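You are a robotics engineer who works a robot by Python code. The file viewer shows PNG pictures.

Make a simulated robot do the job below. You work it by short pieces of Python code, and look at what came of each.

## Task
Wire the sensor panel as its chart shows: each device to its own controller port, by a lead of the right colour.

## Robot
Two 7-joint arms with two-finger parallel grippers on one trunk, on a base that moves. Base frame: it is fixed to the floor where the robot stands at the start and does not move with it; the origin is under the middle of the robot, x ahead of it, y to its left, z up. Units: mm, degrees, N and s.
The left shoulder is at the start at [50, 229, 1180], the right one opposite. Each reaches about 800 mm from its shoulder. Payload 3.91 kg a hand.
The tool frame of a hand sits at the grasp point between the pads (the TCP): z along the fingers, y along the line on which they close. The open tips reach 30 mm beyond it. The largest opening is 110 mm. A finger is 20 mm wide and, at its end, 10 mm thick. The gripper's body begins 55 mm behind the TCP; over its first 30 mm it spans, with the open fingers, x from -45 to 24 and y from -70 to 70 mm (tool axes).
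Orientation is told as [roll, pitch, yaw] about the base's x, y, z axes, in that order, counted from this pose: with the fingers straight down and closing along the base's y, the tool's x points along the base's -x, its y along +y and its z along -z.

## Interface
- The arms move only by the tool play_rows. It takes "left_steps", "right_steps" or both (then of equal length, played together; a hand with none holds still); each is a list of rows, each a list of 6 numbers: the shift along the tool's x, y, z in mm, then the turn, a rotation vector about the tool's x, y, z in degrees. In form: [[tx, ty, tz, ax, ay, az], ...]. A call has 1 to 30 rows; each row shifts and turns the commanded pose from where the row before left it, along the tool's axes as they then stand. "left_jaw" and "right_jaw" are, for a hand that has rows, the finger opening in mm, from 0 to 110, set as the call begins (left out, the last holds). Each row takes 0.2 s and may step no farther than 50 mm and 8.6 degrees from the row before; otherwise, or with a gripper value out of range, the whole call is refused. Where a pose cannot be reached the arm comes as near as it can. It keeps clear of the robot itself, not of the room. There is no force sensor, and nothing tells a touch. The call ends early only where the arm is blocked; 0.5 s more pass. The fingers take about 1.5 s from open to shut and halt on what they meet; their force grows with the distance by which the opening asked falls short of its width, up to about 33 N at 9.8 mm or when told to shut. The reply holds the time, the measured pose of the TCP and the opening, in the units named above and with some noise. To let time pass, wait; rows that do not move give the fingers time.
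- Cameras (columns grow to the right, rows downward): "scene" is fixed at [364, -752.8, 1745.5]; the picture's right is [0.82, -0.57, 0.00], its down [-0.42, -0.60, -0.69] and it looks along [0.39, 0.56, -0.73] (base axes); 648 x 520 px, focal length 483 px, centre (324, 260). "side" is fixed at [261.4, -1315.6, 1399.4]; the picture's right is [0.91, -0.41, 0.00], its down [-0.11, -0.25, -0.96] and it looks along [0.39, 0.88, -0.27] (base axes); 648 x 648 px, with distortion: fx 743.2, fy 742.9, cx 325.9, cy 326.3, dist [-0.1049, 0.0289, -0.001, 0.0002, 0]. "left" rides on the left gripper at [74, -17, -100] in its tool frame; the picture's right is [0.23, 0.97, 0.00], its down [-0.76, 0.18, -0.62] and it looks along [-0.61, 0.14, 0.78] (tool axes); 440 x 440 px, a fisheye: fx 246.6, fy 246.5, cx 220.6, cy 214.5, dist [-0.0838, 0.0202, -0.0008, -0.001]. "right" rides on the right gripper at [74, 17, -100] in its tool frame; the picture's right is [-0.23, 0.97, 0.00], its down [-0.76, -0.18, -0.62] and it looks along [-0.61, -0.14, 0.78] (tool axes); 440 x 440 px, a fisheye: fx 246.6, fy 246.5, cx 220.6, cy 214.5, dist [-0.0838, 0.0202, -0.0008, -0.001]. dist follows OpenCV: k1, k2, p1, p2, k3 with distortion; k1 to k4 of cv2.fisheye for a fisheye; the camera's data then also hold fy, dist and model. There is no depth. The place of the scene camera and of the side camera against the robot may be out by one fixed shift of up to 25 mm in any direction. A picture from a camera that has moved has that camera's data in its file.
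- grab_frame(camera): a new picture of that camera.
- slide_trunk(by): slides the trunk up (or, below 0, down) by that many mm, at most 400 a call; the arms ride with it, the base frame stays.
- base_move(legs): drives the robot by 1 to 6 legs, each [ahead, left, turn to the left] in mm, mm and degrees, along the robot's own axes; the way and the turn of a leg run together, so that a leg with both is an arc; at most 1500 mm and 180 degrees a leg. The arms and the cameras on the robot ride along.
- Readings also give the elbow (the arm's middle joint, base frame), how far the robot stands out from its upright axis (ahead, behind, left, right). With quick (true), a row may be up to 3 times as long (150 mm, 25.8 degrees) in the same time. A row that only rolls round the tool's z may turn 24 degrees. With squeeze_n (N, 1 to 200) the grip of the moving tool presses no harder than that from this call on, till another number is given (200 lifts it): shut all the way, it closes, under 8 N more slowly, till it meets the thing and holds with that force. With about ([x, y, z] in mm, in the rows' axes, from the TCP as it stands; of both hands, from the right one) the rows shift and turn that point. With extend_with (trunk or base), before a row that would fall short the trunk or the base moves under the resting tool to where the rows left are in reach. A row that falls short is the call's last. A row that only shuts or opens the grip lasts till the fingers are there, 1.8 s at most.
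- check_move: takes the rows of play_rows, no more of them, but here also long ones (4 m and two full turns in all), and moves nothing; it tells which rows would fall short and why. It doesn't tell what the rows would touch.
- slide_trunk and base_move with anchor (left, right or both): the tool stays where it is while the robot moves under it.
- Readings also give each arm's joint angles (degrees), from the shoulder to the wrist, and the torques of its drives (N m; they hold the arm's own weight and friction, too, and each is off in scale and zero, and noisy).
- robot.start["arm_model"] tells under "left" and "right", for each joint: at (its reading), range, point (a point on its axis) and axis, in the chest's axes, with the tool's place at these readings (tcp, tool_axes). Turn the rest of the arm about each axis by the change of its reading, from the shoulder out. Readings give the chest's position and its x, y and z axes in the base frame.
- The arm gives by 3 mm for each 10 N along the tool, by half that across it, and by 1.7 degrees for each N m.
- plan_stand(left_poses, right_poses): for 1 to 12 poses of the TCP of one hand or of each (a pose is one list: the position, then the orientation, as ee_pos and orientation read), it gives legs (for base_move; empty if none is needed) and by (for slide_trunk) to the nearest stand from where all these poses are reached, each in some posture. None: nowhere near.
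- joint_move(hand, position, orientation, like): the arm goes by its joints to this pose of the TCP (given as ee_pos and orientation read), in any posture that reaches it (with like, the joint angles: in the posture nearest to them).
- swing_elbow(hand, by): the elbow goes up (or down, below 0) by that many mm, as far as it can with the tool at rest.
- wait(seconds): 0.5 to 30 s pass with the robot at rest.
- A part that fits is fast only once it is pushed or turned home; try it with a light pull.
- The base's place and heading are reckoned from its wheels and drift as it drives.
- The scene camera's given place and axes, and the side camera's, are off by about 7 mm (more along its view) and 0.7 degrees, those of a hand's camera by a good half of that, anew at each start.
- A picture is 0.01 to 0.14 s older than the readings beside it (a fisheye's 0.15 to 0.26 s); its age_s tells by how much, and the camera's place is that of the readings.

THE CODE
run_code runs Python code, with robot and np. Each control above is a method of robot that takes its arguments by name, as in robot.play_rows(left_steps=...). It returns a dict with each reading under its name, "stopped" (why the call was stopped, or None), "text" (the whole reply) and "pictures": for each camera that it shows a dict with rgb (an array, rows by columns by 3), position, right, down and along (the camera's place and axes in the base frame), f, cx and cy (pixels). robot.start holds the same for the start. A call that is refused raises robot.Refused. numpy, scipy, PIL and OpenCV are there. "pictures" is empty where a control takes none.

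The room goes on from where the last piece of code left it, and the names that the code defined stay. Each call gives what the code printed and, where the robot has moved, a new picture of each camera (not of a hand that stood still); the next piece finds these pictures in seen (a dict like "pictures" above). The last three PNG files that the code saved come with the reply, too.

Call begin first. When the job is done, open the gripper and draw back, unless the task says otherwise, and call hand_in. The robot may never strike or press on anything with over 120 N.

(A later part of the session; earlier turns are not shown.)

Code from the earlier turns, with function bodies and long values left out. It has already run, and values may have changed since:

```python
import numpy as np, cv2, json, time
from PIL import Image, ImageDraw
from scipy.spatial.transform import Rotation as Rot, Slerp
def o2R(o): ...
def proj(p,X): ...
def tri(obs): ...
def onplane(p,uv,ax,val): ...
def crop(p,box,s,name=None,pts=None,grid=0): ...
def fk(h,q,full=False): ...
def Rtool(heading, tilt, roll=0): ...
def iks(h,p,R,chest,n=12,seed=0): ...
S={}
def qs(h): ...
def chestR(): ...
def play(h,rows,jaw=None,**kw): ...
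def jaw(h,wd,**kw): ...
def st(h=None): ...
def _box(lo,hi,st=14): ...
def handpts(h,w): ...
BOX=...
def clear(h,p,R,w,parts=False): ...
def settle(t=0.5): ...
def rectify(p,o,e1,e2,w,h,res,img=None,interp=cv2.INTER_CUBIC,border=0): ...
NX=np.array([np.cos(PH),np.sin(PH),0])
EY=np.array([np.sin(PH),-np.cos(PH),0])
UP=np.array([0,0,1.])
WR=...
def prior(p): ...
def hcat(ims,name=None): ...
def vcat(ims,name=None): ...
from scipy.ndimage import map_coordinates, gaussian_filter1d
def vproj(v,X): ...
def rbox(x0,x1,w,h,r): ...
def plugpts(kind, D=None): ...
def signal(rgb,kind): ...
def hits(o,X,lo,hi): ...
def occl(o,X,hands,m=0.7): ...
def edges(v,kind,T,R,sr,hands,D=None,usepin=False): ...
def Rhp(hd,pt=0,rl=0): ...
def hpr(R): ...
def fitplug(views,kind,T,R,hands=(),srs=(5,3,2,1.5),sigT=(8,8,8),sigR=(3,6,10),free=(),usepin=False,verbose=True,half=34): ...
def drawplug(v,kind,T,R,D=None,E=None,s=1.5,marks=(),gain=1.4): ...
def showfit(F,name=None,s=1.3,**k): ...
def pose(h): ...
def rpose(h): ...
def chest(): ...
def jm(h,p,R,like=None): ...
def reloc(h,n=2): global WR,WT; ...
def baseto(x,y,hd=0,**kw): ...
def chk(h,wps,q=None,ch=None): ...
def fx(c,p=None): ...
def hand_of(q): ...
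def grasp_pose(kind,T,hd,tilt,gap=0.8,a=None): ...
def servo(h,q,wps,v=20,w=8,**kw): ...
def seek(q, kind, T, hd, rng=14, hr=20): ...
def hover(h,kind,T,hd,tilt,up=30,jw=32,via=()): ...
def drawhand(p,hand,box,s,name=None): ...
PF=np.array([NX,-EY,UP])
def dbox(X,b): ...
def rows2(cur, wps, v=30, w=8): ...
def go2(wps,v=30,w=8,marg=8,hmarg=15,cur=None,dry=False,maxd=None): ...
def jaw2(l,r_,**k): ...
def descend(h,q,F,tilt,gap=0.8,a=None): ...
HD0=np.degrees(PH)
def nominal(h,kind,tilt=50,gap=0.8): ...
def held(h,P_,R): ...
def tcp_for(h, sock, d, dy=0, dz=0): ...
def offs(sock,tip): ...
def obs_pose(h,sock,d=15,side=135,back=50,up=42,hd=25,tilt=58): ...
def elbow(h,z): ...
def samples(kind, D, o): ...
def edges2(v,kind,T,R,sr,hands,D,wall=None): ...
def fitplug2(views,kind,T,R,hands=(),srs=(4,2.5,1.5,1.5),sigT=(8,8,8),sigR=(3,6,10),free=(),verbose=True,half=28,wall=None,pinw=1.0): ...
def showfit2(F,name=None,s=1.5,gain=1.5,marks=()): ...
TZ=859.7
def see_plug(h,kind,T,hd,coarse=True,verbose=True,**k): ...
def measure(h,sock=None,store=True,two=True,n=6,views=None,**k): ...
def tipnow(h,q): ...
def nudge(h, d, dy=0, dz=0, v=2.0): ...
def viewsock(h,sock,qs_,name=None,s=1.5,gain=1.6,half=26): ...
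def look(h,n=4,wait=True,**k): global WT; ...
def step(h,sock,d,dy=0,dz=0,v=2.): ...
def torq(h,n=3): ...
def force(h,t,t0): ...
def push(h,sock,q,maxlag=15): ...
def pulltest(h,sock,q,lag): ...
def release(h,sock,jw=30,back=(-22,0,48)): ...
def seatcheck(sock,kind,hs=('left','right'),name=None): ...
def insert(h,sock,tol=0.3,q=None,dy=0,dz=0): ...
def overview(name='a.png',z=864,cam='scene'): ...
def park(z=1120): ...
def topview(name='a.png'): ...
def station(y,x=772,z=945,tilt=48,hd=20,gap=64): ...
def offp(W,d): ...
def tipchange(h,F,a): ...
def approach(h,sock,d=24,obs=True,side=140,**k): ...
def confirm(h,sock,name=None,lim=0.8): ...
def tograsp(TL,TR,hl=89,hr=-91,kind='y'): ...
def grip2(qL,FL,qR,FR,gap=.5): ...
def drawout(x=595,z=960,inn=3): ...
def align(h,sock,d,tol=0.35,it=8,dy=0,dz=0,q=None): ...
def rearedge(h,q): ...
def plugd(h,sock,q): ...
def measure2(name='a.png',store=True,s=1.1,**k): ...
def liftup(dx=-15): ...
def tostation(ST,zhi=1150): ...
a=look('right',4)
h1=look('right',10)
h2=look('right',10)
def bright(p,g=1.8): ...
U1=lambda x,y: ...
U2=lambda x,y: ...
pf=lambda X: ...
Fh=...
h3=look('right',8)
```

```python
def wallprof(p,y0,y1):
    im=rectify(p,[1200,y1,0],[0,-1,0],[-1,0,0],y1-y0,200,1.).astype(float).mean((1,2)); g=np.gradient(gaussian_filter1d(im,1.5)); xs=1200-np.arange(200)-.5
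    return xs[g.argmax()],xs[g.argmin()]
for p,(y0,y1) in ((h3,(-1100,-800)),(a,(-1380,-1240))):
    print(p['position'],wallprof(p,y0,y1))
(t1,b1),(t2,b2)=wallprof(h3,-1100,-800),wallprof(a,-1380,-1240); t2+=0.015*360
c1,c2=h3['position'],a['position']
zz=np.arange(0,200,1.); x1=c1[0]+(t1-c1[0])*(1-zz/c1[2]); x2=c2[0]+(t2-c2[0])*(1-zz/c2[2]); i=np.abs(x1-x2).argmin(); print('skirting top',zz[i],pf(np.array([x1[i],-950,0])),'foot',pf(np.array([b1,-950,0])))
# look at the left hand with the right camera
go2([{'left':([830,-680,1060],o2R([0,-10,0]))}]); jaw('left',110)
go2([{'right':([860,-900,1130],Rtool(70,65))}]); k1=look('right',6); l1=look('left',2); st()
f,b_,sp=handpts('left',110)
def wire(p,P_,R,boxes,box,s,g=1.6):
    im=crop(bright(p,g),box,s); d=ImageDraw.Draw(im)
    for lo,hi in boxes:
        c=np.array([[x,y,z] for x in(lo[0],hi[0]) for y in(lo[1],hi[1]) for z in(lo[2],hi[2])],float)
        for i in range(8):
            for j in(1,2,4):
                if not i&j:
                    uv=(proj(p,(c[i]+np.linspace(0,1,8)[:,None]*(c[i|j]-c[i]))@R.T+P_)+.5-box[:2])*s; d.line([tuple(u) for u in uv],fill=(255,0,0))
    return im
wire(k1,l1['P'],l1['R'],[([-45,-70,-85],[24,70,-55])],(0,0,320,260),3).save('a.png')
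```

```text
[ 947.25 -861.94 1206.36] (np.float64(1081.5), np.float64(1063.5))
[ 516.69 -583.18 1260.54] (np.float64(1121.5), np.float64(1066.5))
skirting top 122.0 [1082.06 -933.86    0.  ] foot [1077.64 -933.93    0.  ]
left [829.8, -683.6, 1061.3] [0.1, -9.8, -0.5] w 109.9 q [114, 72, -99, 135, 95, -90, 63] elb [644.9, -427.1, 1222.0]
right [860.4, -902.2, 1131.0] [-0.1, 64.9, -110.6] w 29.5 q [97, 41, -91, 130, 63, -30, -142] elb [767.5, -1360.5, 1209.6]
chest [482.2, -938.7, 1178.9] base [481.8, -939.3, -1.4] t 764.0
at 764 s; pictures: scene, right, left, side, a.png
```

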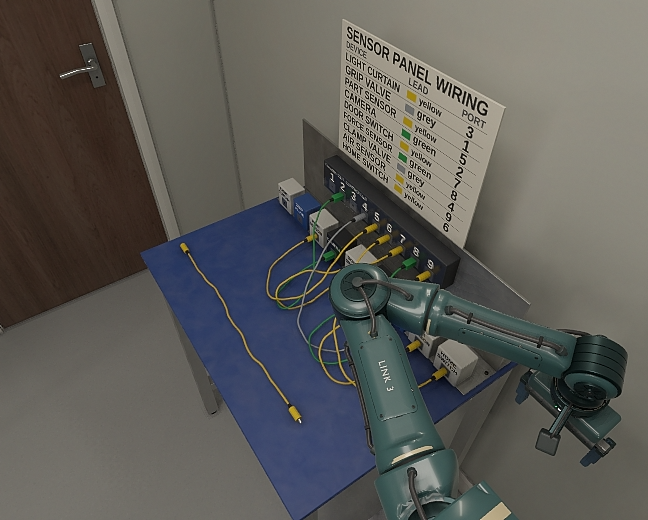

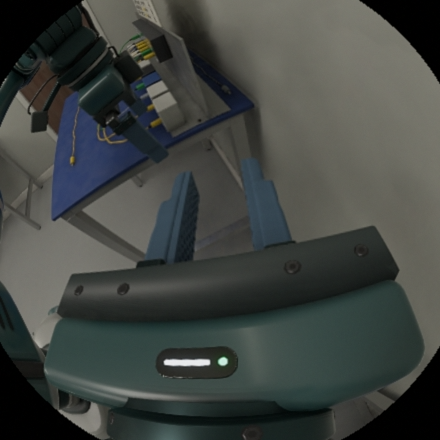

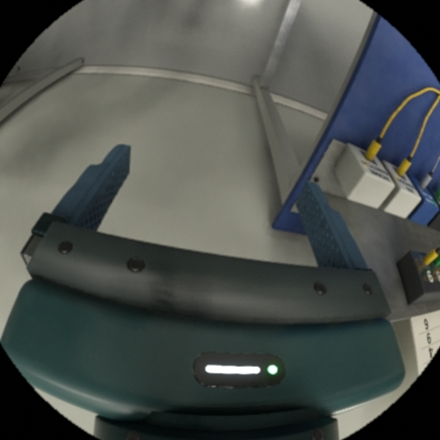

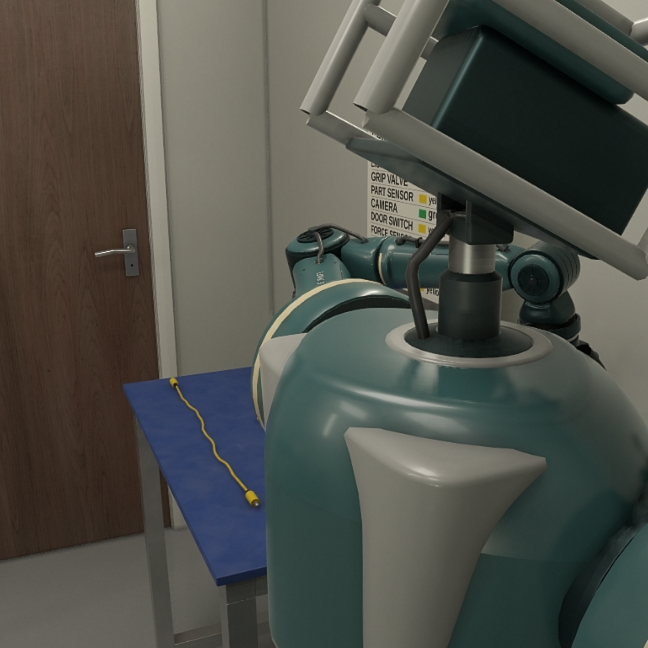

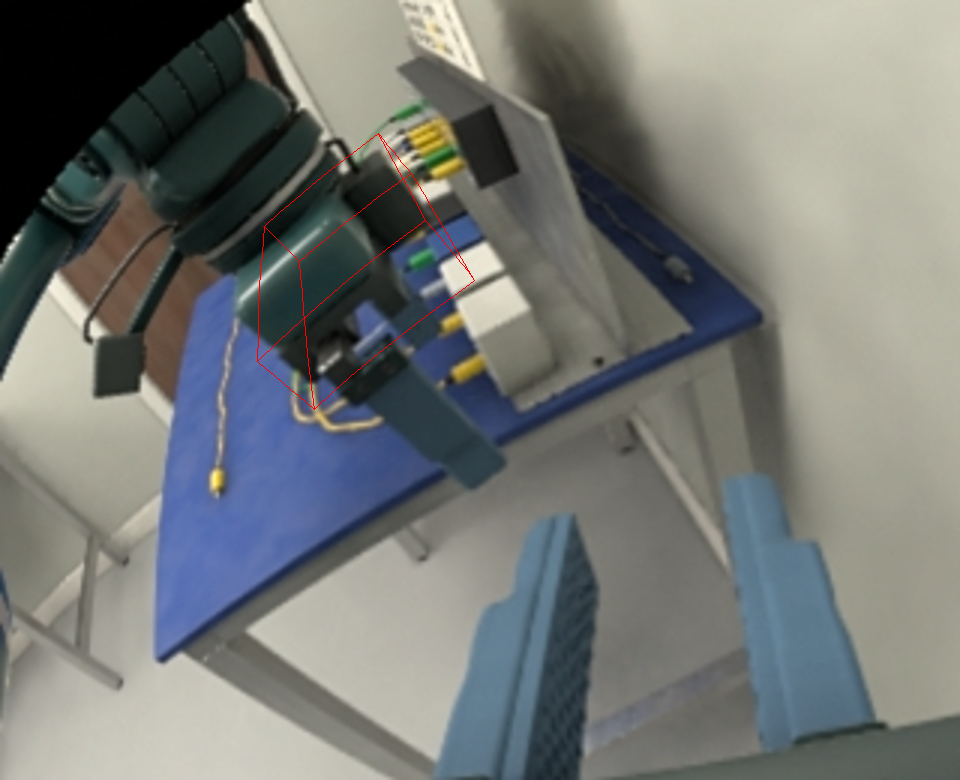

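```python
go2([{'right':([860,-930,1010],Rtool(60,85))}]); st('right')
go2([{'left':([880,-740,1020],o2R([0,0,-10]))}]); k1=look('right',6); l1=look('left',2)
jaw('left',20)
go2([{'left':([880,-740,1020],o2R([0,0,80]))}]); k2=look('right',6); l2=look('left',2); st()
def toolrect(k,l,ax,off,res=2.6):
    e=l['R'][:,ax]; n=l['R'][:,1-ax]; z=l['R'][:,2]
    im=Image.fromarray(np.clip(rectify(k,l['P']+n*off-e*110-z*250,e,z,220,290,res)*2.,0,255).astype(np.uint8)); d=ImageDraw.Draw(im)
    for u in range(-100,101,20): d.line([(u+110)*res,0,(u+110)*res,290*res],fill=(255,0,0) if u==0 else (120,120,0)); d.text(((u+110)*res+2,2),str(u),fill=(255,255,255))
    for v in range(-240,40,20): d.line([0,(v+250)*res,8,(v+250)*res],fill=(255,0,0)); d.text((10,(v+250)*res-5),str(v),fill=(255,255,255))
    return im
print((k1['position']-l1['P'])@l1['R'],(k2['position']-l2['P'])@l2['R'])
hcat([toolrect(k1,l1,0,0),toolrect(k2,l2,1,0),toolrect(k2,l2,1,24)],'a.png')
```

```text
right [858.5, -933.1, 1008.8] [-3.3, 85.2, -124.1] w 29.5 q [39, 46, -71, 131, -6, -19, -123] elb [674.2, -1383.5, 1004.8]
chest [482.2, -938.6, 1178.9] base [481.8, -939.2, -1.4] t 765.5
left [878.6, -742.9, 1021.5] [-0.1, -0.2, 79.7] w 20.3 q [110, 52, -106, 119, 100, -84, 145] elb [733.3, -480.3, 1237.7]
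right [858.6, -933.3, 1008.8] [-3.3, 85.2, -124.1] w 29.5 q [40, 46, -72, 132, -5, -20, -123] elb [674.3, -1379.8, 1003.9]
chest [483.1, -938.5, 1174.4] base [481.8, -939.3, -1.4] t 772.9
[   2.24 -287.67  -72.56] [287.26   0.72 -70.9 ]
at 773 s; pictures: scene, right, left, side, a.png
```

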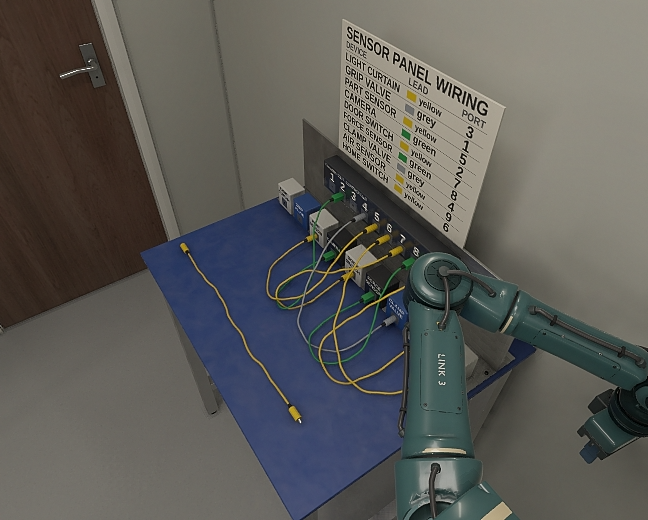

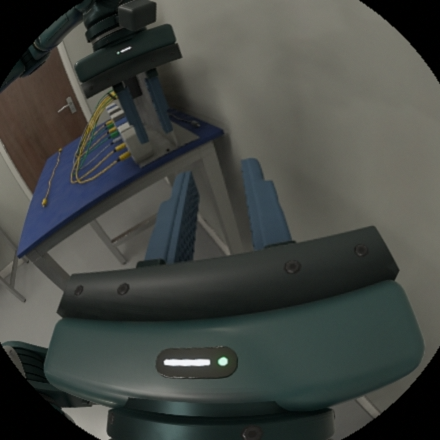

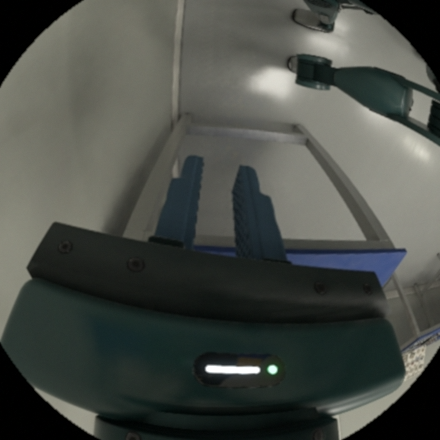

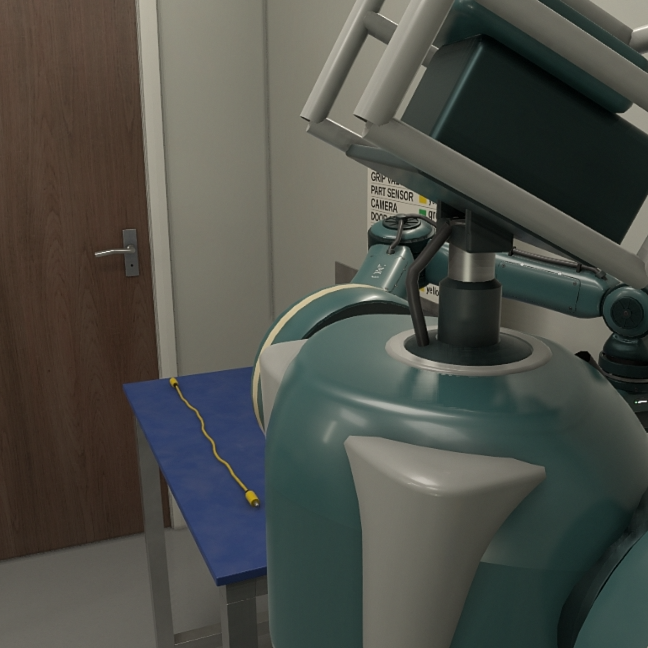

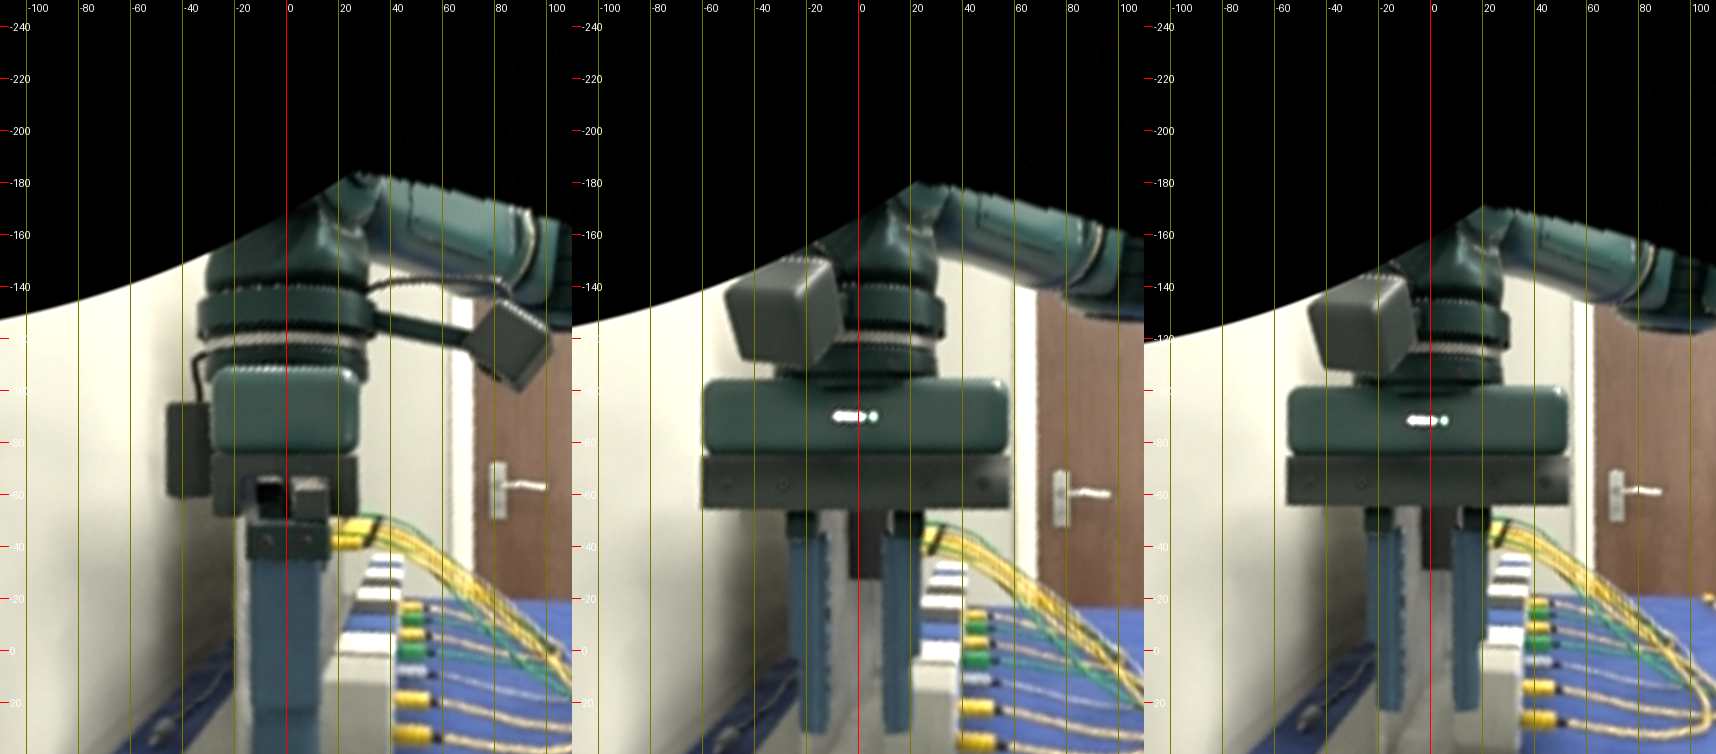

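```python
add=r'''
def handpts(h,w):
    s=1 if h=='right' else -1
    f=np.vstack([_box([-10,w/2,5],[10,w/2+10,30],10),_box([-10,w/2,-40],[10,w/2+14,5],12),_box([-13,w/2,-55],[13,w/2+15,-40],12)]); f=np.vstack([f,f*[1,-1,1]])
    b=np.vstack([_box([-24,-55,-103],[24,55,-55],8),_box([-46,-35,-96],[-24,35,-55],10)])
    sp=np.array([[0,0,-120,37],[0,0,-145,37],[0,0,-168,40],[0,0,-190,48],[83,s*20,-114,25],[55,s*12,-128,14]],float)
    return f,b,sp
BOX.update({'wall':([1082,-3000,0],[1300,3000,3000]),'plate':([960.5,-506.5,850],[966.5,243,1090]),'foot':([861,-507,850],[1020.5,243,862.7]),'table':([461,-518,790],[1081,256,TZ])})
def armclear(h,q,ch=None):
    Rb=WR@chestR(); pts=fk(h,q,True)[2]@Rb.T+(chest() if ch is None else ch); t=np.linspace(0,1,10)[:,None]
    X=np.vstack([pts[1]+t*(pts[3]-pts[1]),pts[3]+t*(pts[5]-pts[3])]); r=np.r_[np.linspace(60,62,10),np.linspace(62,40,4),[40]*6]
    return min((round(float((dbox(X,b)-r).min()),1),n) for n,b in BOX.items())
'''
open('lib11.py','a').write(add); exec(add)
def gappose(psi,tilt,ac,bg=-424,zc=864.0):
    R=Rtool(psi+HD0,tilt); tipc=PF.T@np.array([ac,bg,zc]); return tipc-R@np.array([-10,0,30.]),R
for psi,tilt,ac in [(88,55,1027),(85,55,1031),(82,58,1035),(80,60,1038),(77,60,1042)]:
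    P_,R=gappose(psi,tilt,ac); w=2*(1049.7-ac+7+6); c=clear('left',P_,R,w,True)
    print(psi,tilt,ac,'w',round(w),{k:round(float(v),1) for k,v in c.items() if v<14})
P_,R=gappose(83,57,1034); Rb=WR@chestR()
for o in iks('left',Rb.T@(P_-chest())+chest(),Rb.T@R,chest(),n=20): print(o[0].round(),round(o[1]),o[2].round(),armclear('left',o[0]))
```

```text
88 55 1027 w 71 {'f-table': 4.3, 'f-plate': 7.3, 'b-plate': 2.6, 'f-wall': 5.6, 'b-wall': 1.8, 'f-foot': 1.3}
85 55 1031 w 63 {'f-table': 4.3, 'f-plate': 11.8, 'b-plate': 2.1, 'f-wall': 6.3, 'b-wall': 0.6, 'f-foot': 1.3}
82 58 1035 w 55 {'f-table': 4.3, 'b-plate': 1.4, 'f-wall': 7.2, 'b-wall': 0.1, 'f-foot': 1.3}
80 60 1038 w 49 {'f-table': 4.3, 'b-plate': 1.1, 'f-wall': 7.9, 'b-wall': -0.3, 'f-foot': 1.3, 'b-foot': 12.7}
77 60 1042 w 41 {'f-table': 4.3, 'b-plate': 0.0, 'f-wall': 7.8, 'b-wall': -0.9, 'f-foot': 1.3, 'b-foot': 12.6}
[  33.    0.   19.   75.  -61.  -79. -118.] 23 [ 721. -702.  926.] (29.8, 'wall')
[  78.   47. -106.   75. -143.   93.  123.] 21 [ 755. -496. 1123.] (24.7, 'plate')
[  32.   21.  -10.   75.  -33.  -95. -103.] 20 [ 704. -599.  939.] (29.8, 'wall')
[ 59.  47. -74.  75.  19. -99. -69.] 16 [ 731. -496. 1062.] (28.8, 'plate')
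[ 37.  -8.  31.  75. 108.  70.  58.] 15 [ 735. -744.  939.] (29.9, 'wall')
[  39.   36.  -36.   75.   -9. -101.  -88.] 14 [ 709. -535.  985.] (29.8, 'wall')
at 773 s; pictures: none, as the robot has not moved
```

```python
from scipy.optimize import differential_evolution
BOX['wall']=([1084,-3000,0],[1300,3000,3000])
def gp(x,bg):
    psi,tilt,roll,ac=x; R=Rtool(psi+HD0,tilt,roll); w=2*(abs(1049.7-ac)+7+5)
    f=handpts('left',w)[0]@R.T; c=R@np.array([-10,0,30.]); P_=PF.T@np.array([ac,bg,0])-c; P_[2]=863.6-f[:,2].min(); return P_,R,w
def score(x,bg):
    P_,R,w=gp(x,bg); c=clear('left',P_,R,w,True); return -min(c['b-plate'],c['b-wall'],c['f-wall'],c['f-plate'],c['b-table']*2,c['b-foot']*2,c['b-dev'])
for bg in (-424,-430,-441):
    for rl in (0.01,):
        s=differential_evolution(score,[(50,92),(40,75),(-rl,rl),(1022,1052)],args=(bg,),maxiter=25,popsize=10,seed=0,polish=False); print(bg,s.x,-s.fun)
```

```text
-424 [  90.     56.4    -0.   1025.26] 3.74231833955605
-430 [  89.99   64.6     0.   1025.26] 3.7481103029881524
-441 [  88.38   73.98    0.   1025.41] 5.5637000124387885
at 773 s; pictures: none, as the robot has not moved
```

```python
go2([{'right':([870,-1120,1080],Rtool(10,45))}]); jaw('left',72)
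go2([{'left':([880,-700,1020],o2R([0,0,0]))},{'left':([890,-680,1020],Rtool(88,10))}]); st('left')
elbow('left',1170)
P_,R=gappose(88.5,60,1026.5,bg=-427,zc=863.8); print(P_)
go2([{'left':([930,-620,970],Rtool(87.6,55))},{'left':(P_+EY*135+[0,0,22],R),'v':20}],marg=3); st('left'); print(armclear('left',qs('left')))
m1=look('left',10); print(m1['n'],pf(m1['P']))
Fh=fitplug2([m1],'s',Fh['T'],Rhp(-90.5),[hand_of(m1)],sigT=(8,8,.1),sigR=(.1,.1,5),srs=(4,2,1.5)); print(pf(Fh['T']))
def orthoP(p,a0,a1,b0,b1,z,res=4,g=2.2,lines=()):
    im=Image.fromarray(np.clip(rectify(p,PF.T@np.array([a0,b1,z]),NX,EY,a1-a0,b1-b0,res)*g,0,255).astype(np.uint8)); d=ImageDraw.Draw(im)
    for u in range(int(a0//10*10+10),int(a1),10): d.line([(u-a0)*res,0,(u-a0)*res,8],fill=(255,0,0)); d.text(((u-a0)*res+2,8),str(u),fill=(255,255,0))
    for v in range(int(b0//10*10+10),int(b1),10): d.line([0,(b1-v)*res,8,(b1-v)*res],fill=(255,0,0)); d.text((10,(b1-v)*res-5),str(v),fill=(255,255,0))
    for u in lines: d.line([(u-a0)*res,0,(u-a0)*res,(b1-b0)*res],fill=(255,0,255))
    return im
hcat([orthoP(m1,940,1110,-540,-380,TZ+1.5,4,lines=(966,1020.3,1080.5)),showfit2(Fh,gain=2.5)],'a.png')
```

```text
Traceback (most recent call last):
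  File "code82", line 2, in <module>
    go2([{'right':([870,-1120,1080],Rtool(10,45))}]); jaw('left',72)
    ~~~^^^^^^^^^^^^^^^^^^^^^^^^^^^^^^^^^^^^^^^^^^^^^
Exception: check: right hand would fall short: row 3, 4, 5, 6, 7, 8 (row 3: joint 4 at its end (1 is at the shoulder); short by 9.0 mm and 3.0 degrees; the last pose is in reach with the trunk moved by -50.0 mm; with extend_with the robot looks for a place from which the rows are in reach)
at 773 s; pictures: scene, side
```

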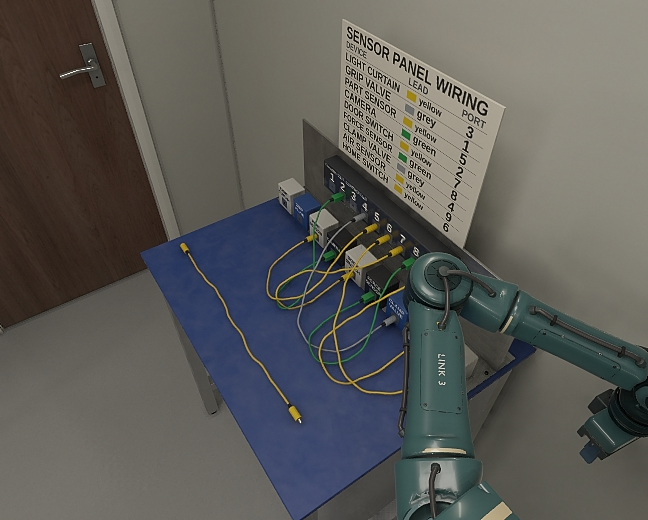

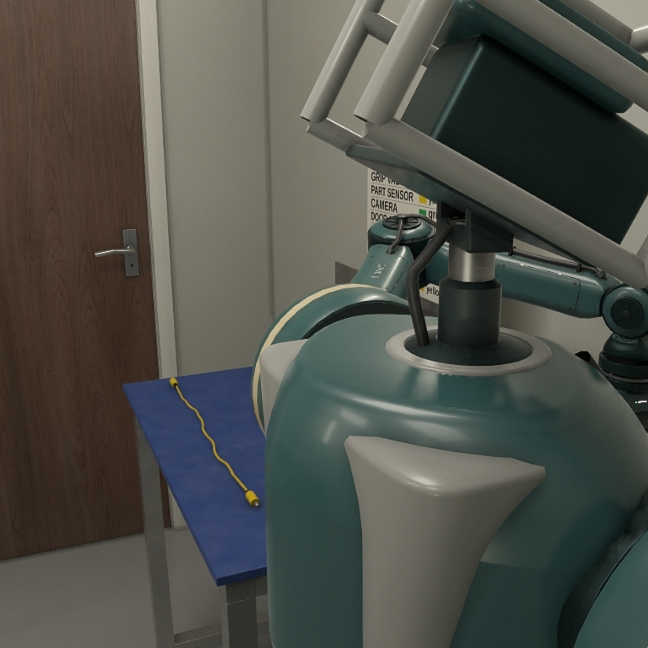

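```python
go2([{'right':([900,-960,1040],Rtool(35,62))}]); elbow('right',1170); go2([{'right':([900,-1100,1080],Rtool(5,30))}]); jaw('left',72)
go2([{'left':([880,-700,1020],o2R([0,0,0]))},{'left':([890,-680,1020],Rtool(88,10))}]); st()
elbow('left',1170)
P_,R=gappose(88.5,60,1026.5,bg=-427,zc=863.8); print(P_)
go2([{'left':([930,-620,970],Rtool(87.6,55))},{'left':(P_+EY*135+[0,0,22],R),'v':20}],marg=3); st('left'); print(armclear('left',qs('left')))
m1=look('left',10); print(m1['n'],pf(m1['P']))
Fh=fitplug2([m1],'s',Fh['T'],Rhp(-90.5),[hand_of(m1)],sigT=(8,8,.1),sigR=(.1,.1,5),srs=(4,2,1.5)); print(pf(Fh['T']))
def orthoP(p,a0,a1,b0,b1,z,res=4,g=2.2,lines=()):
    im=Image.fromarray(np.clip(rectify(p,PF.T@np.array([a0,b1,z]),NX,EY,a1-a0,b1-b0,res)*g,0,255).astype(np.uint8)); d=ImageDraw.Draw(im)
    for u in range(int(a0//10*10+10),int(a1),10): d.line([(u-a0)*res,0,(u-a0)*res,8],fill=(255,0,0)); d.text(((u-a0)*res+2,8),str(u),fill=(255,255,0))
    for v in range(int(b0//10*10+10),int(b1),10): d.line([0,(b1-v)*res,8,(b1-v)*res],fill=(255,0,0)); d.text((10,(b1-v)*res-5),str(v),fill=(255,255,0))
    for u in lines: d.line([(u-a0)*res,0,(u-a0)*res,(b1-b0)*res],fill=(255,0,255))
    return im
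hcat([orthoP(m1,940,1110,-540,-380,TZ+1.5,4,lines=(966,1020.3,1080.5)),showfit2(Fh,gain=2.5)],'a.png')
```

```text
left [891.8, -684.2, 1021.8] [-0.2, 9.7, -92.8] w 72.3 q [106, 56, -104, 117, 92, -94, -33] elb [723.2, -469.7, 1230.2]
right [896.8, -1102.5, 1080.4] [0.3, 30.2, -175.4] w 29.5 q [105, 51, -92, 132, 74, -84, -103] elb [728.9, -1402.7, 1234.0]
chest [483.0, -938.1, 1181.9] base [481.8, -939.3, -1.4] t 783.7
[1019.11 -463.32  887.46]
left [1020.2, -601.5, 910.6] [-0.1, 60.2, -93.0] w 72.3 q [90, 26, -126, 75, 61, -103, -38] elb [829.6, -596.4, 1170.4]
chest [480.6, -940.0, 1182.3] base [481.8, -939.3, -1.4] t 788.1
(23.2, 'wall')
0 [1027.73 -582.4   910.42]
s T [1044.32 -450.7   866.85] hpr [-90.89   0.03   0.  ] sdtip [0.21 0.33 0.1 ] sdR [0.1  0.1  0.44] n [129] e [0.34] {}
[1050.96 -434.97  866.85]
at 789 s; pictures: scene, right, left, side, a.png
```

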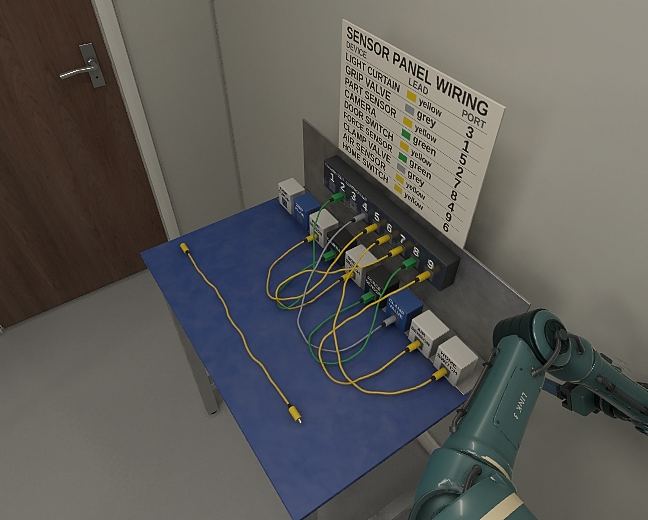

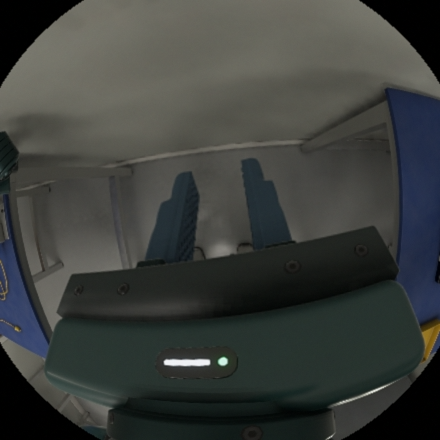

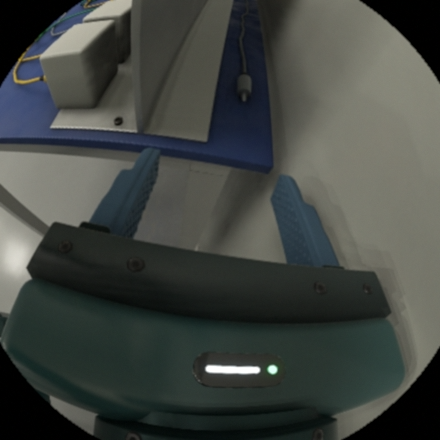

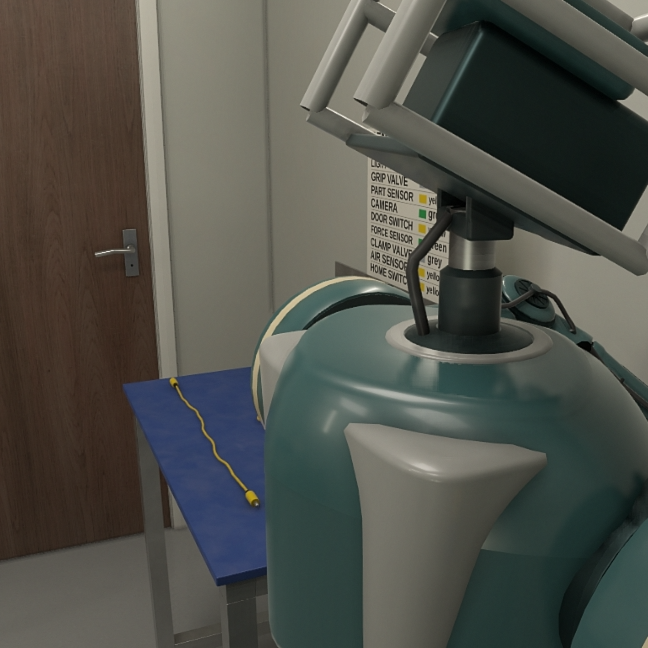

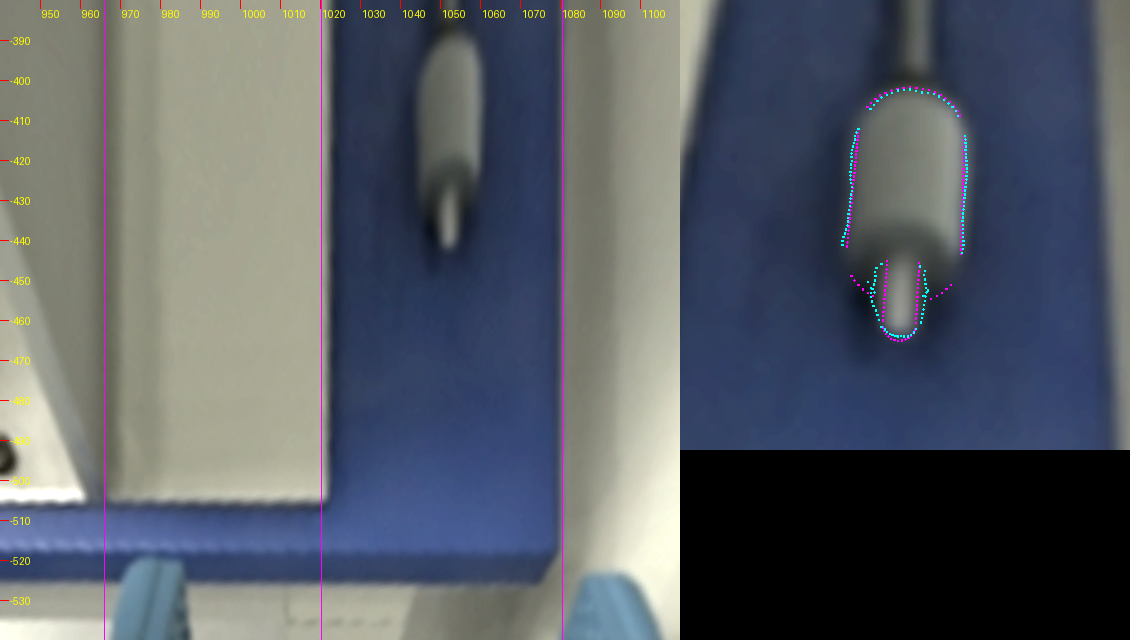

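```python
R=pose('left')[1]
def creep(h,D,n,v=4):
    R=pose(h)[1]; p0=pose(h)[0]
    for i in range(n):
        k=int(np.ceil(np.linalg.norm(D)/n/v)); play(h,[[float(a) for a in R.T@D/n/k]+[0,0,0]]*k); p,R1=pose(h); e=PF@(p-p0-D*(i+1)/n)
        print('  at',PF@p,'dev',e,'rot %.1f'%np.degrees(Rot.from_matrix(R1@R.T).magnitude()))
        if np.abs(e).max()>3.5: raise Exception('lag')
creep('left',-EY*95-UP*10,3,v=8)
m2=look('left',10)
Fh=fitplug2([m2],'s',Fh['T'],Rhp(-90.5),[hand_of(m2)],sigT=(8,8,.1),sigR=(.1,.1,5),srs=(4,2,1.5)); print(pf(Fh['T']),pf(m2['P']),hpr(m2['R']@Rtool(0,60).T))
hcat([orthoP(m2,940,1110,-520,-380,TZ+3,4,lines=(966,1020.3,1080.5)),showfit2(Fh,gain=2.5)],'a.png')
```

```text
at [1028.14 -548.48  906.7 ] dev [ 0.73  1.96 -0.77] rot 0.1
  at [1027.94 -517.78  901.6 ] dev [ 0.53  1.   -2.53] rot 0.1
  at [1027.03 -486.89  899.3 ] dev [-0.37  0.22 -1.5 ] rot 0.1
s T [1044.63 -451.45  866.88] hpr [-90.33  -0.02  -0.  ] sdtip [0.16 0.15 0.1 ] sdR [0.1  0.1  0.33] n [131] e [0.34] {}
[1051.29 -435.72  866.88] [1027.2  -487.78  899.79] [87.32  0.16 -0.13]
at 793 s; pictures: scene, left, side, a.png
```

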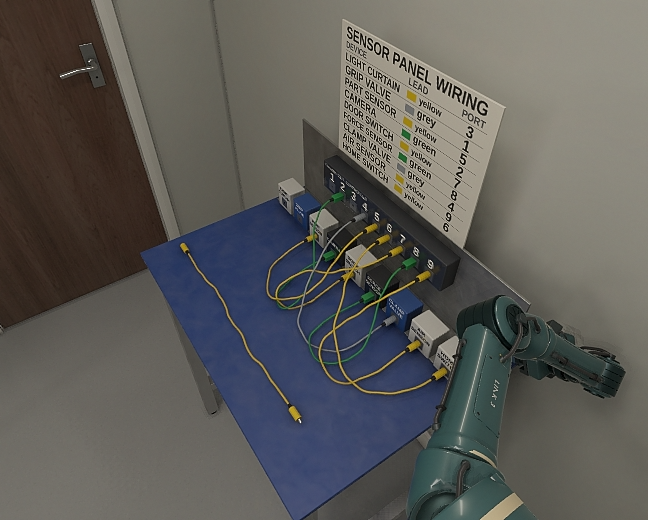

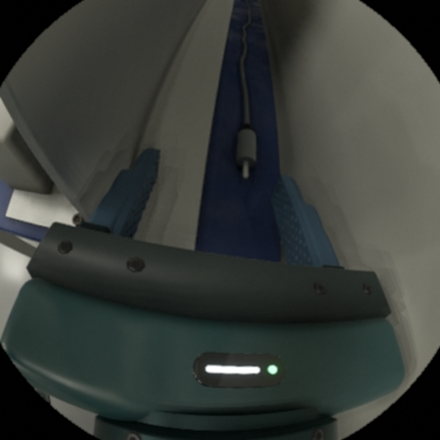

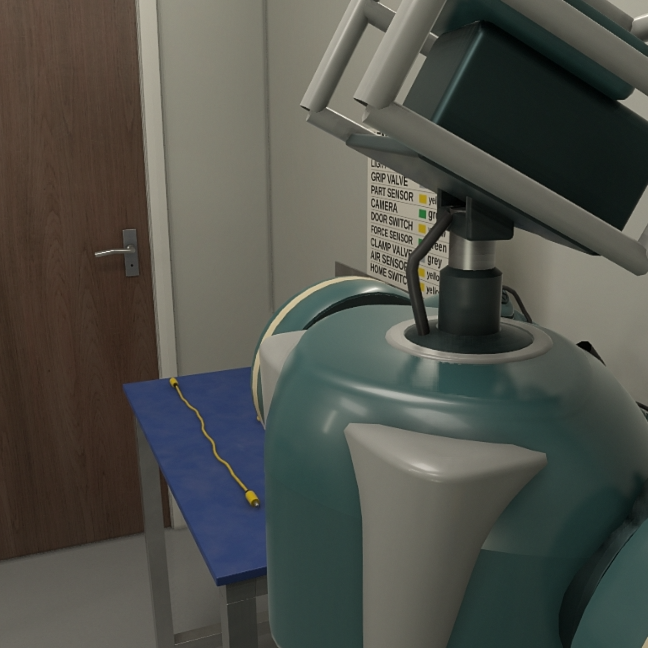

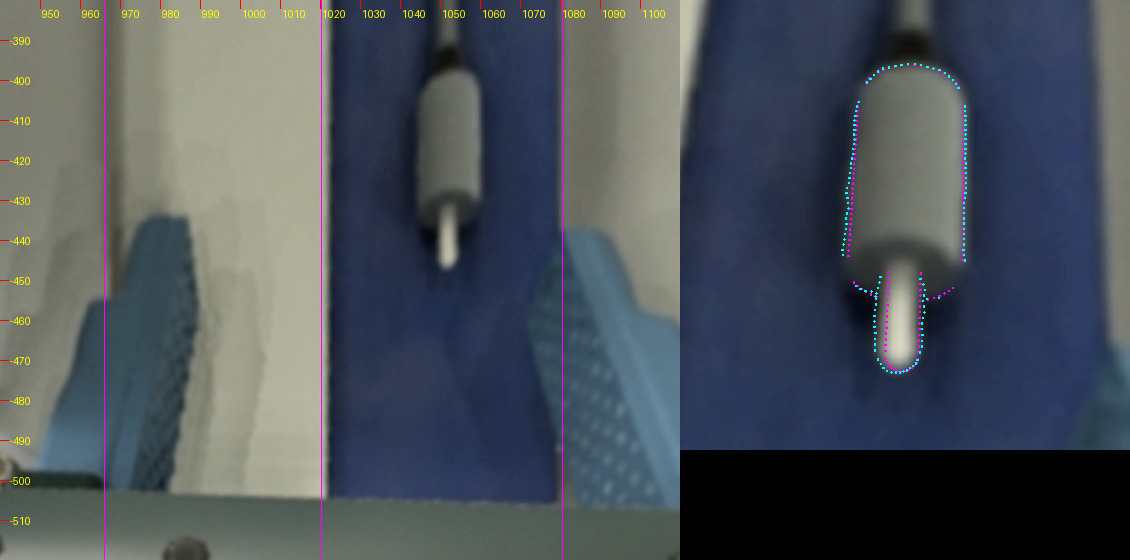

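```python
creep('left',-EY*42-UP*5,3,v=5); creep('left',-UP*7.3,2,v=2)
m3=look('left',6); print(pf(m3['P']))
for w in (58,44,30): jaw('left',w); print(S['left_width'],pf(pose('left')[0]))
m4=look('left',6); hcat([crop(bright(m3,2.2),(120,90,330,260),2.6),crop(bright(m4,2.2),(120,90,330,260),2.6)],'a.png')
```

```text
at [1027.2  -472.18  897.1 ] dev [ 0.16  0.71 -0.73] rot 0.0
  at [1028.59 -458.75  895.2 ] dev [ 1.56  0.14 -0.97] rot 0.1
  at [1028.37 -444.45  893.9 ] dev [ 1.33  0.44 -0.6 ] rot 0.1
  at [1028.58 -445.24  889.8 ] dev [ 0.22 -0.8  -0.45] rot 0.1
  at [1028.68 -445.14  887.3 ] dev [ 0.32 -0.69  0.7 ] rot 0.1
[1029.02 -446.02  887.21]
58.6 [1027.88 -445.26  887.3 ]
43.7 [1028.08 -445.16  887.5 ]
30.4 [1027.59 -445.67  887.4 ]
at 800 s; pictures: scene, left, side, a.png
```

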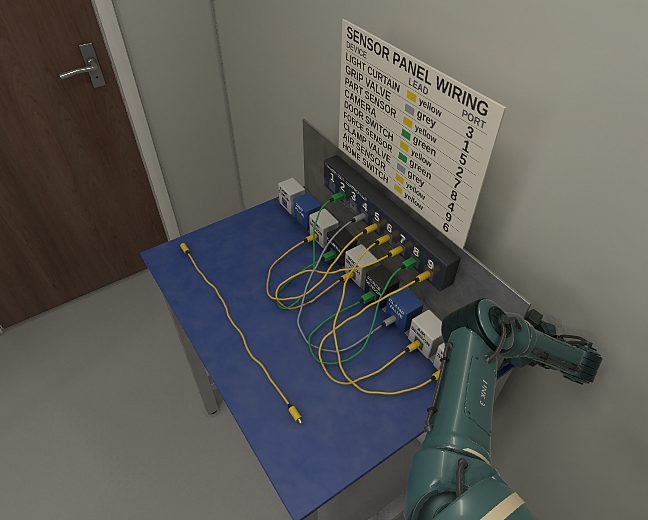

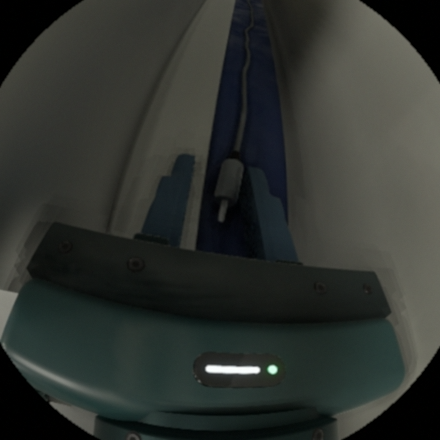

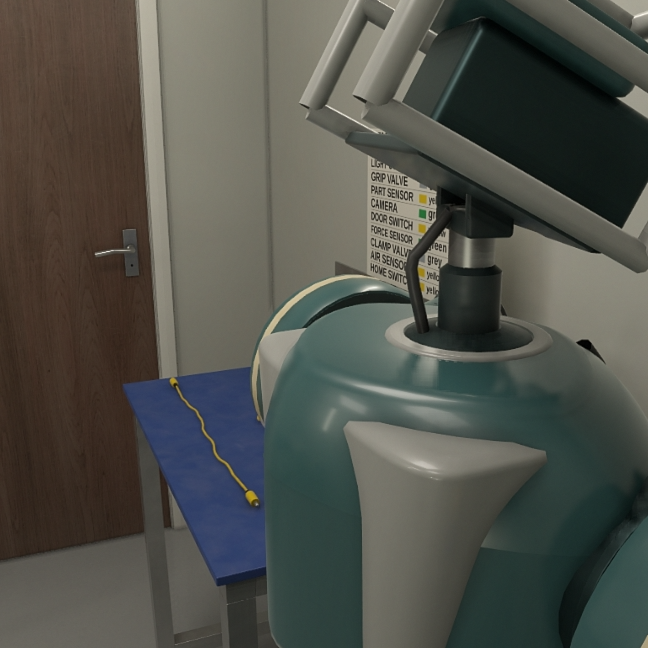

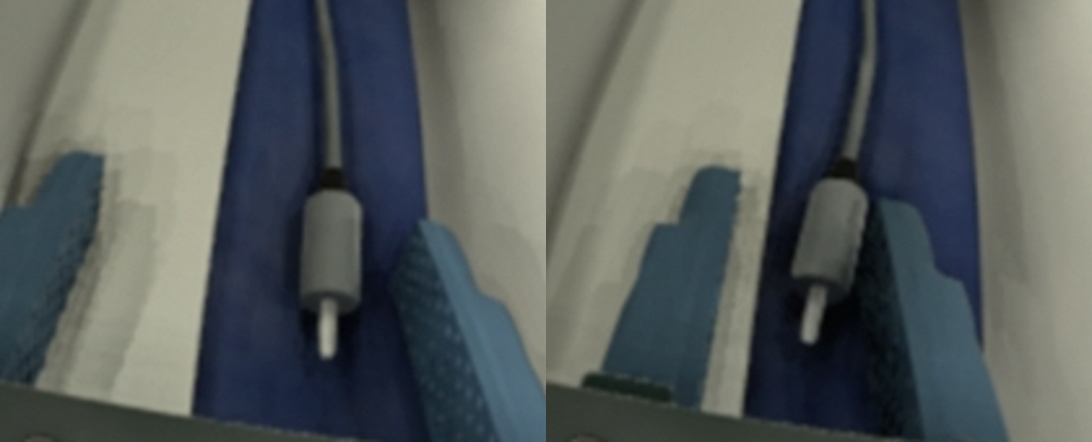

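```python
jaw('left',0); settle(); print(S['left_width']); m3=look('left',6)
creep('left',EY*60+UP*3,3,v=5); print(S['left_width']); m4=look('left',6)
hcat([crop(bright(m3,2.2),(120,90,330,260),2.6),crop(bright(m4,2.2),(120,90,330,260),2.6)],'a.png')
```

```text
12.7
  at [1027.95 -465.46  887.6 ] dev [ 0.06 -0.1  -1.  ] rot 0.1
  at [1028.49 -485.16  888.5 ] dev [ 0.61  0.2  -1.1 ] rot 0.2
  at [1026.46 -505.61  890.5 ] dev [-1.43 -0.25 -0.1 ] rot 0.1
12.7
at 806 s; pictures: scene, left, side, a.png
```

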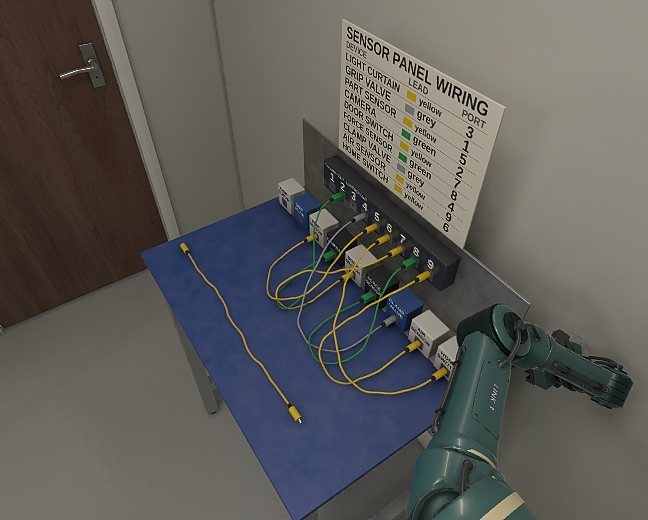

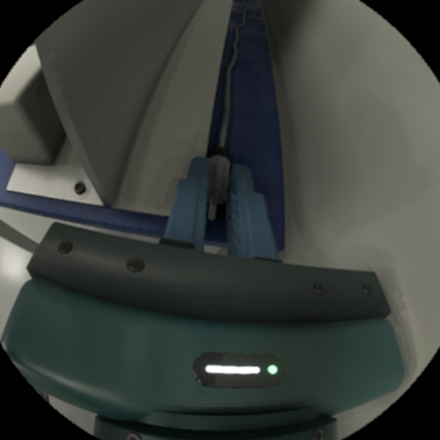

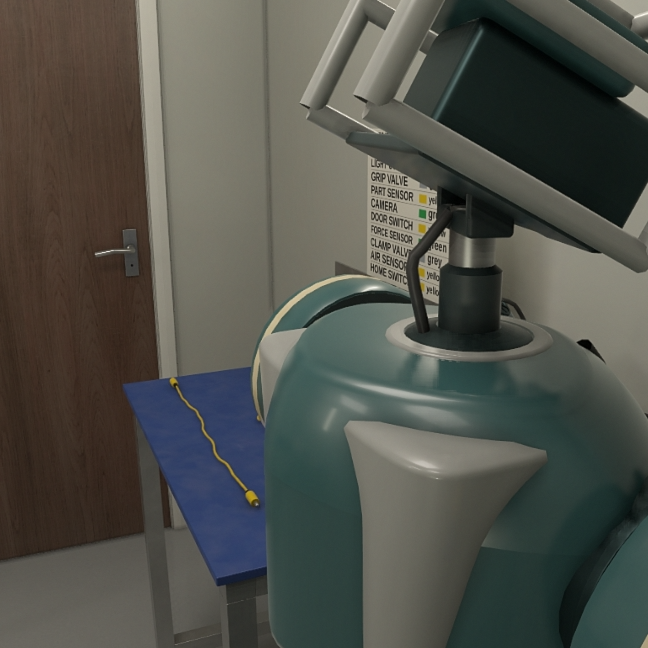

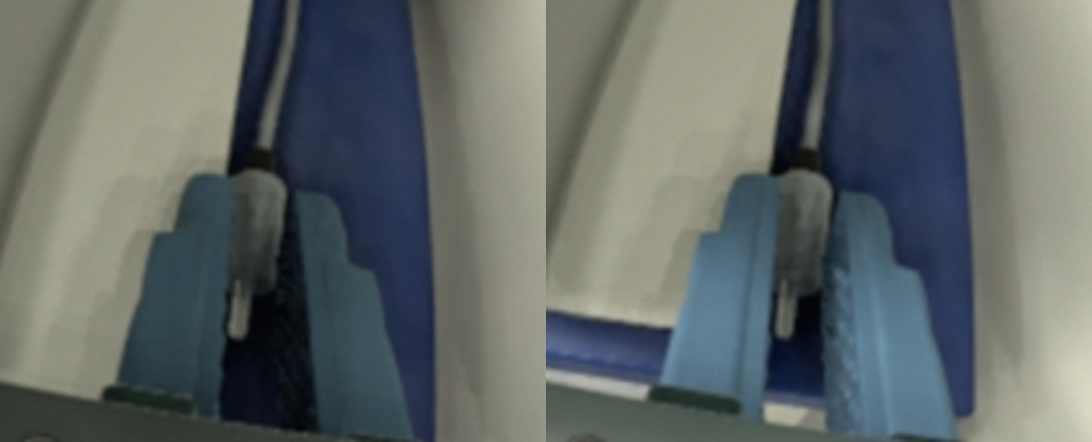

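```python
creep('left',UP*2.5,1); creep('left',-NX*20,1,v=5); creep('left',-UP*2.5,1,v=2)
jaw('left',19); creep('left',-UP*3.3-EY*3,1,v=2); jaw('left',0); settle(); print(S['left_width'])
creep('left',UP*25+EY*20,1,v=6); print(S['left_width']); m4=look('left',6)
crop(bright(m4,2),(120,90,330,260),2.6,'a.png')
chk('left',[([990,-620,1000],Rtool(80,55)),([960,-640,1200],Rtool(60,60)),([920,-650,1380],Rtool(45,65)),([900,-660,1500],Rtool(30,70))])
```

```text
at [1027.48 -506.59  892.7 ] dev [ 1.02 -0.98 -0.3 ] rot 0.0
  at [1005.95 -505.28  892.8 ] dev [-1.54  1.31  0.1 ] rot 0.1
  at [1007.88 -506.53  891.1 ] dev [ 1.93 -1.26  0.8 ] rot 0.0
  at [1007.48 -502.14  887.1 ] dev [-0.2  1.2 -0.4] rot 0.1
12.1
  at [1007.44 -522.25  911.1 ] dev [ 0.06 -0.   -1.  ] rot 0.0
12.1
   [ 990 -620 1000] err 0.0 [  98.   36. -115.   96.   59. -112.  -42.] elb [ 798. -544. 1211.] (np.float64(35.5), 'b-wall')
   [ 960 -640 1200] err 0.0 [ 132.   40. -119.  114.   68. -112.  -62.] elb [ 730. -525. 1342.] (np.float64(83.8), 'b-wall')
   [ 920 -650 1380] err 0.1 [ 151.   43. -108.  109.   72. -112.  -92.] elb [ 661. -514. 1390.] (np.float64(121.0), 'f-wall')
   [ 900 -660 1500] err 0.0 [ 148.   42.  -85.   96.   65. -112. -118.] elb [ 667. -518. 1390.] (np.float64(138.8), 'f-wall')
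at 813 s; pictures: scene, left, side, a.png
```

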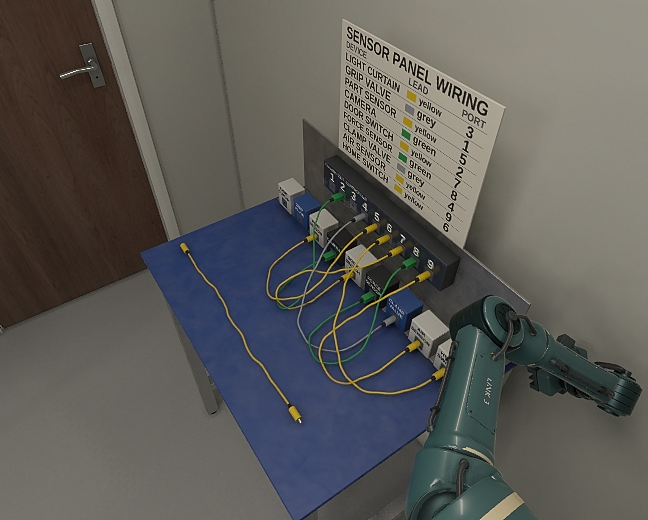

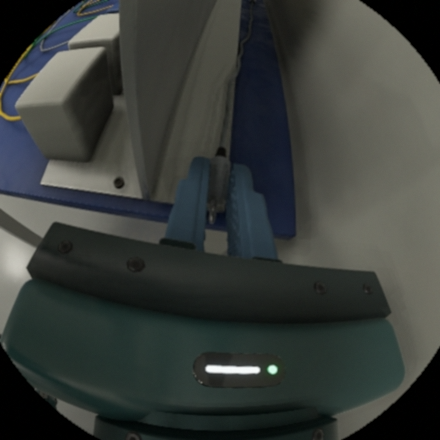

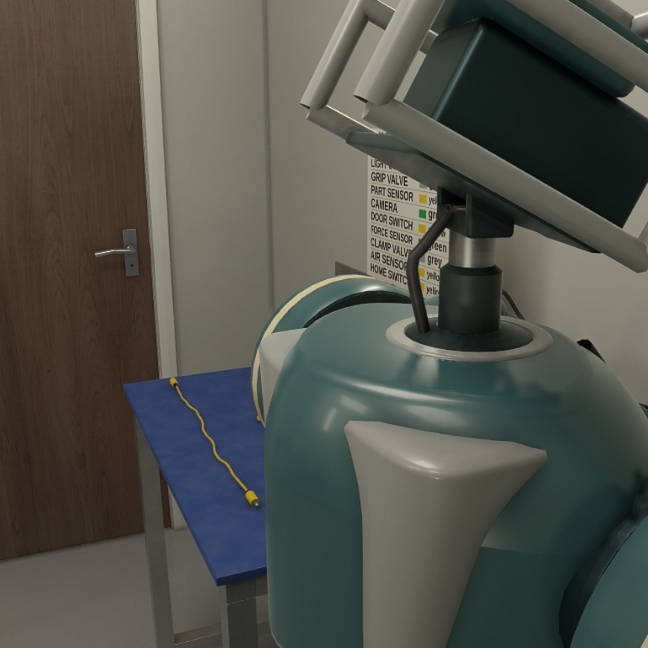

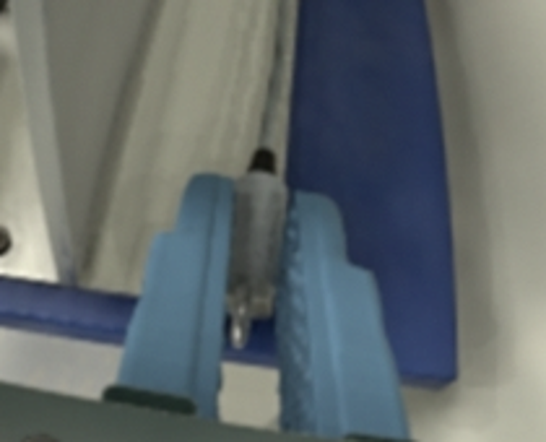

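```python
go2([{'left':([990,-590,1000],Rtool(72,52))},{'left':([980,-600,1180],Rtool(48,48))}],v=14,marg=3); m1=look('left',3)
go2([{'left':([960,-605,1380],Rtool(28,50))},{'left':([940,-615,1530],Rtool(18,58))}],v=12,marg=3); settle(1.5); st('left'); m2=look('left',3); m3=look('right',3)
hcat([crop(bright(m,1.6),(0,0,440,280),1.3) for m in (m1,m2,m3)],'a.png')
```

```text
left [939.3, -618.7, 1528.7] [0.2, 58.1, -162.1] w 12.1 q [151, 41, -90, 73, 79, -102, -140] elb [661.1, -523.8, 1397.4]
chest [482.1, -938.5, 1180.7] base [481.8, -939.3, -1.4] t 826.4
at 828 s; pictures: scene, left, side, a.png
```

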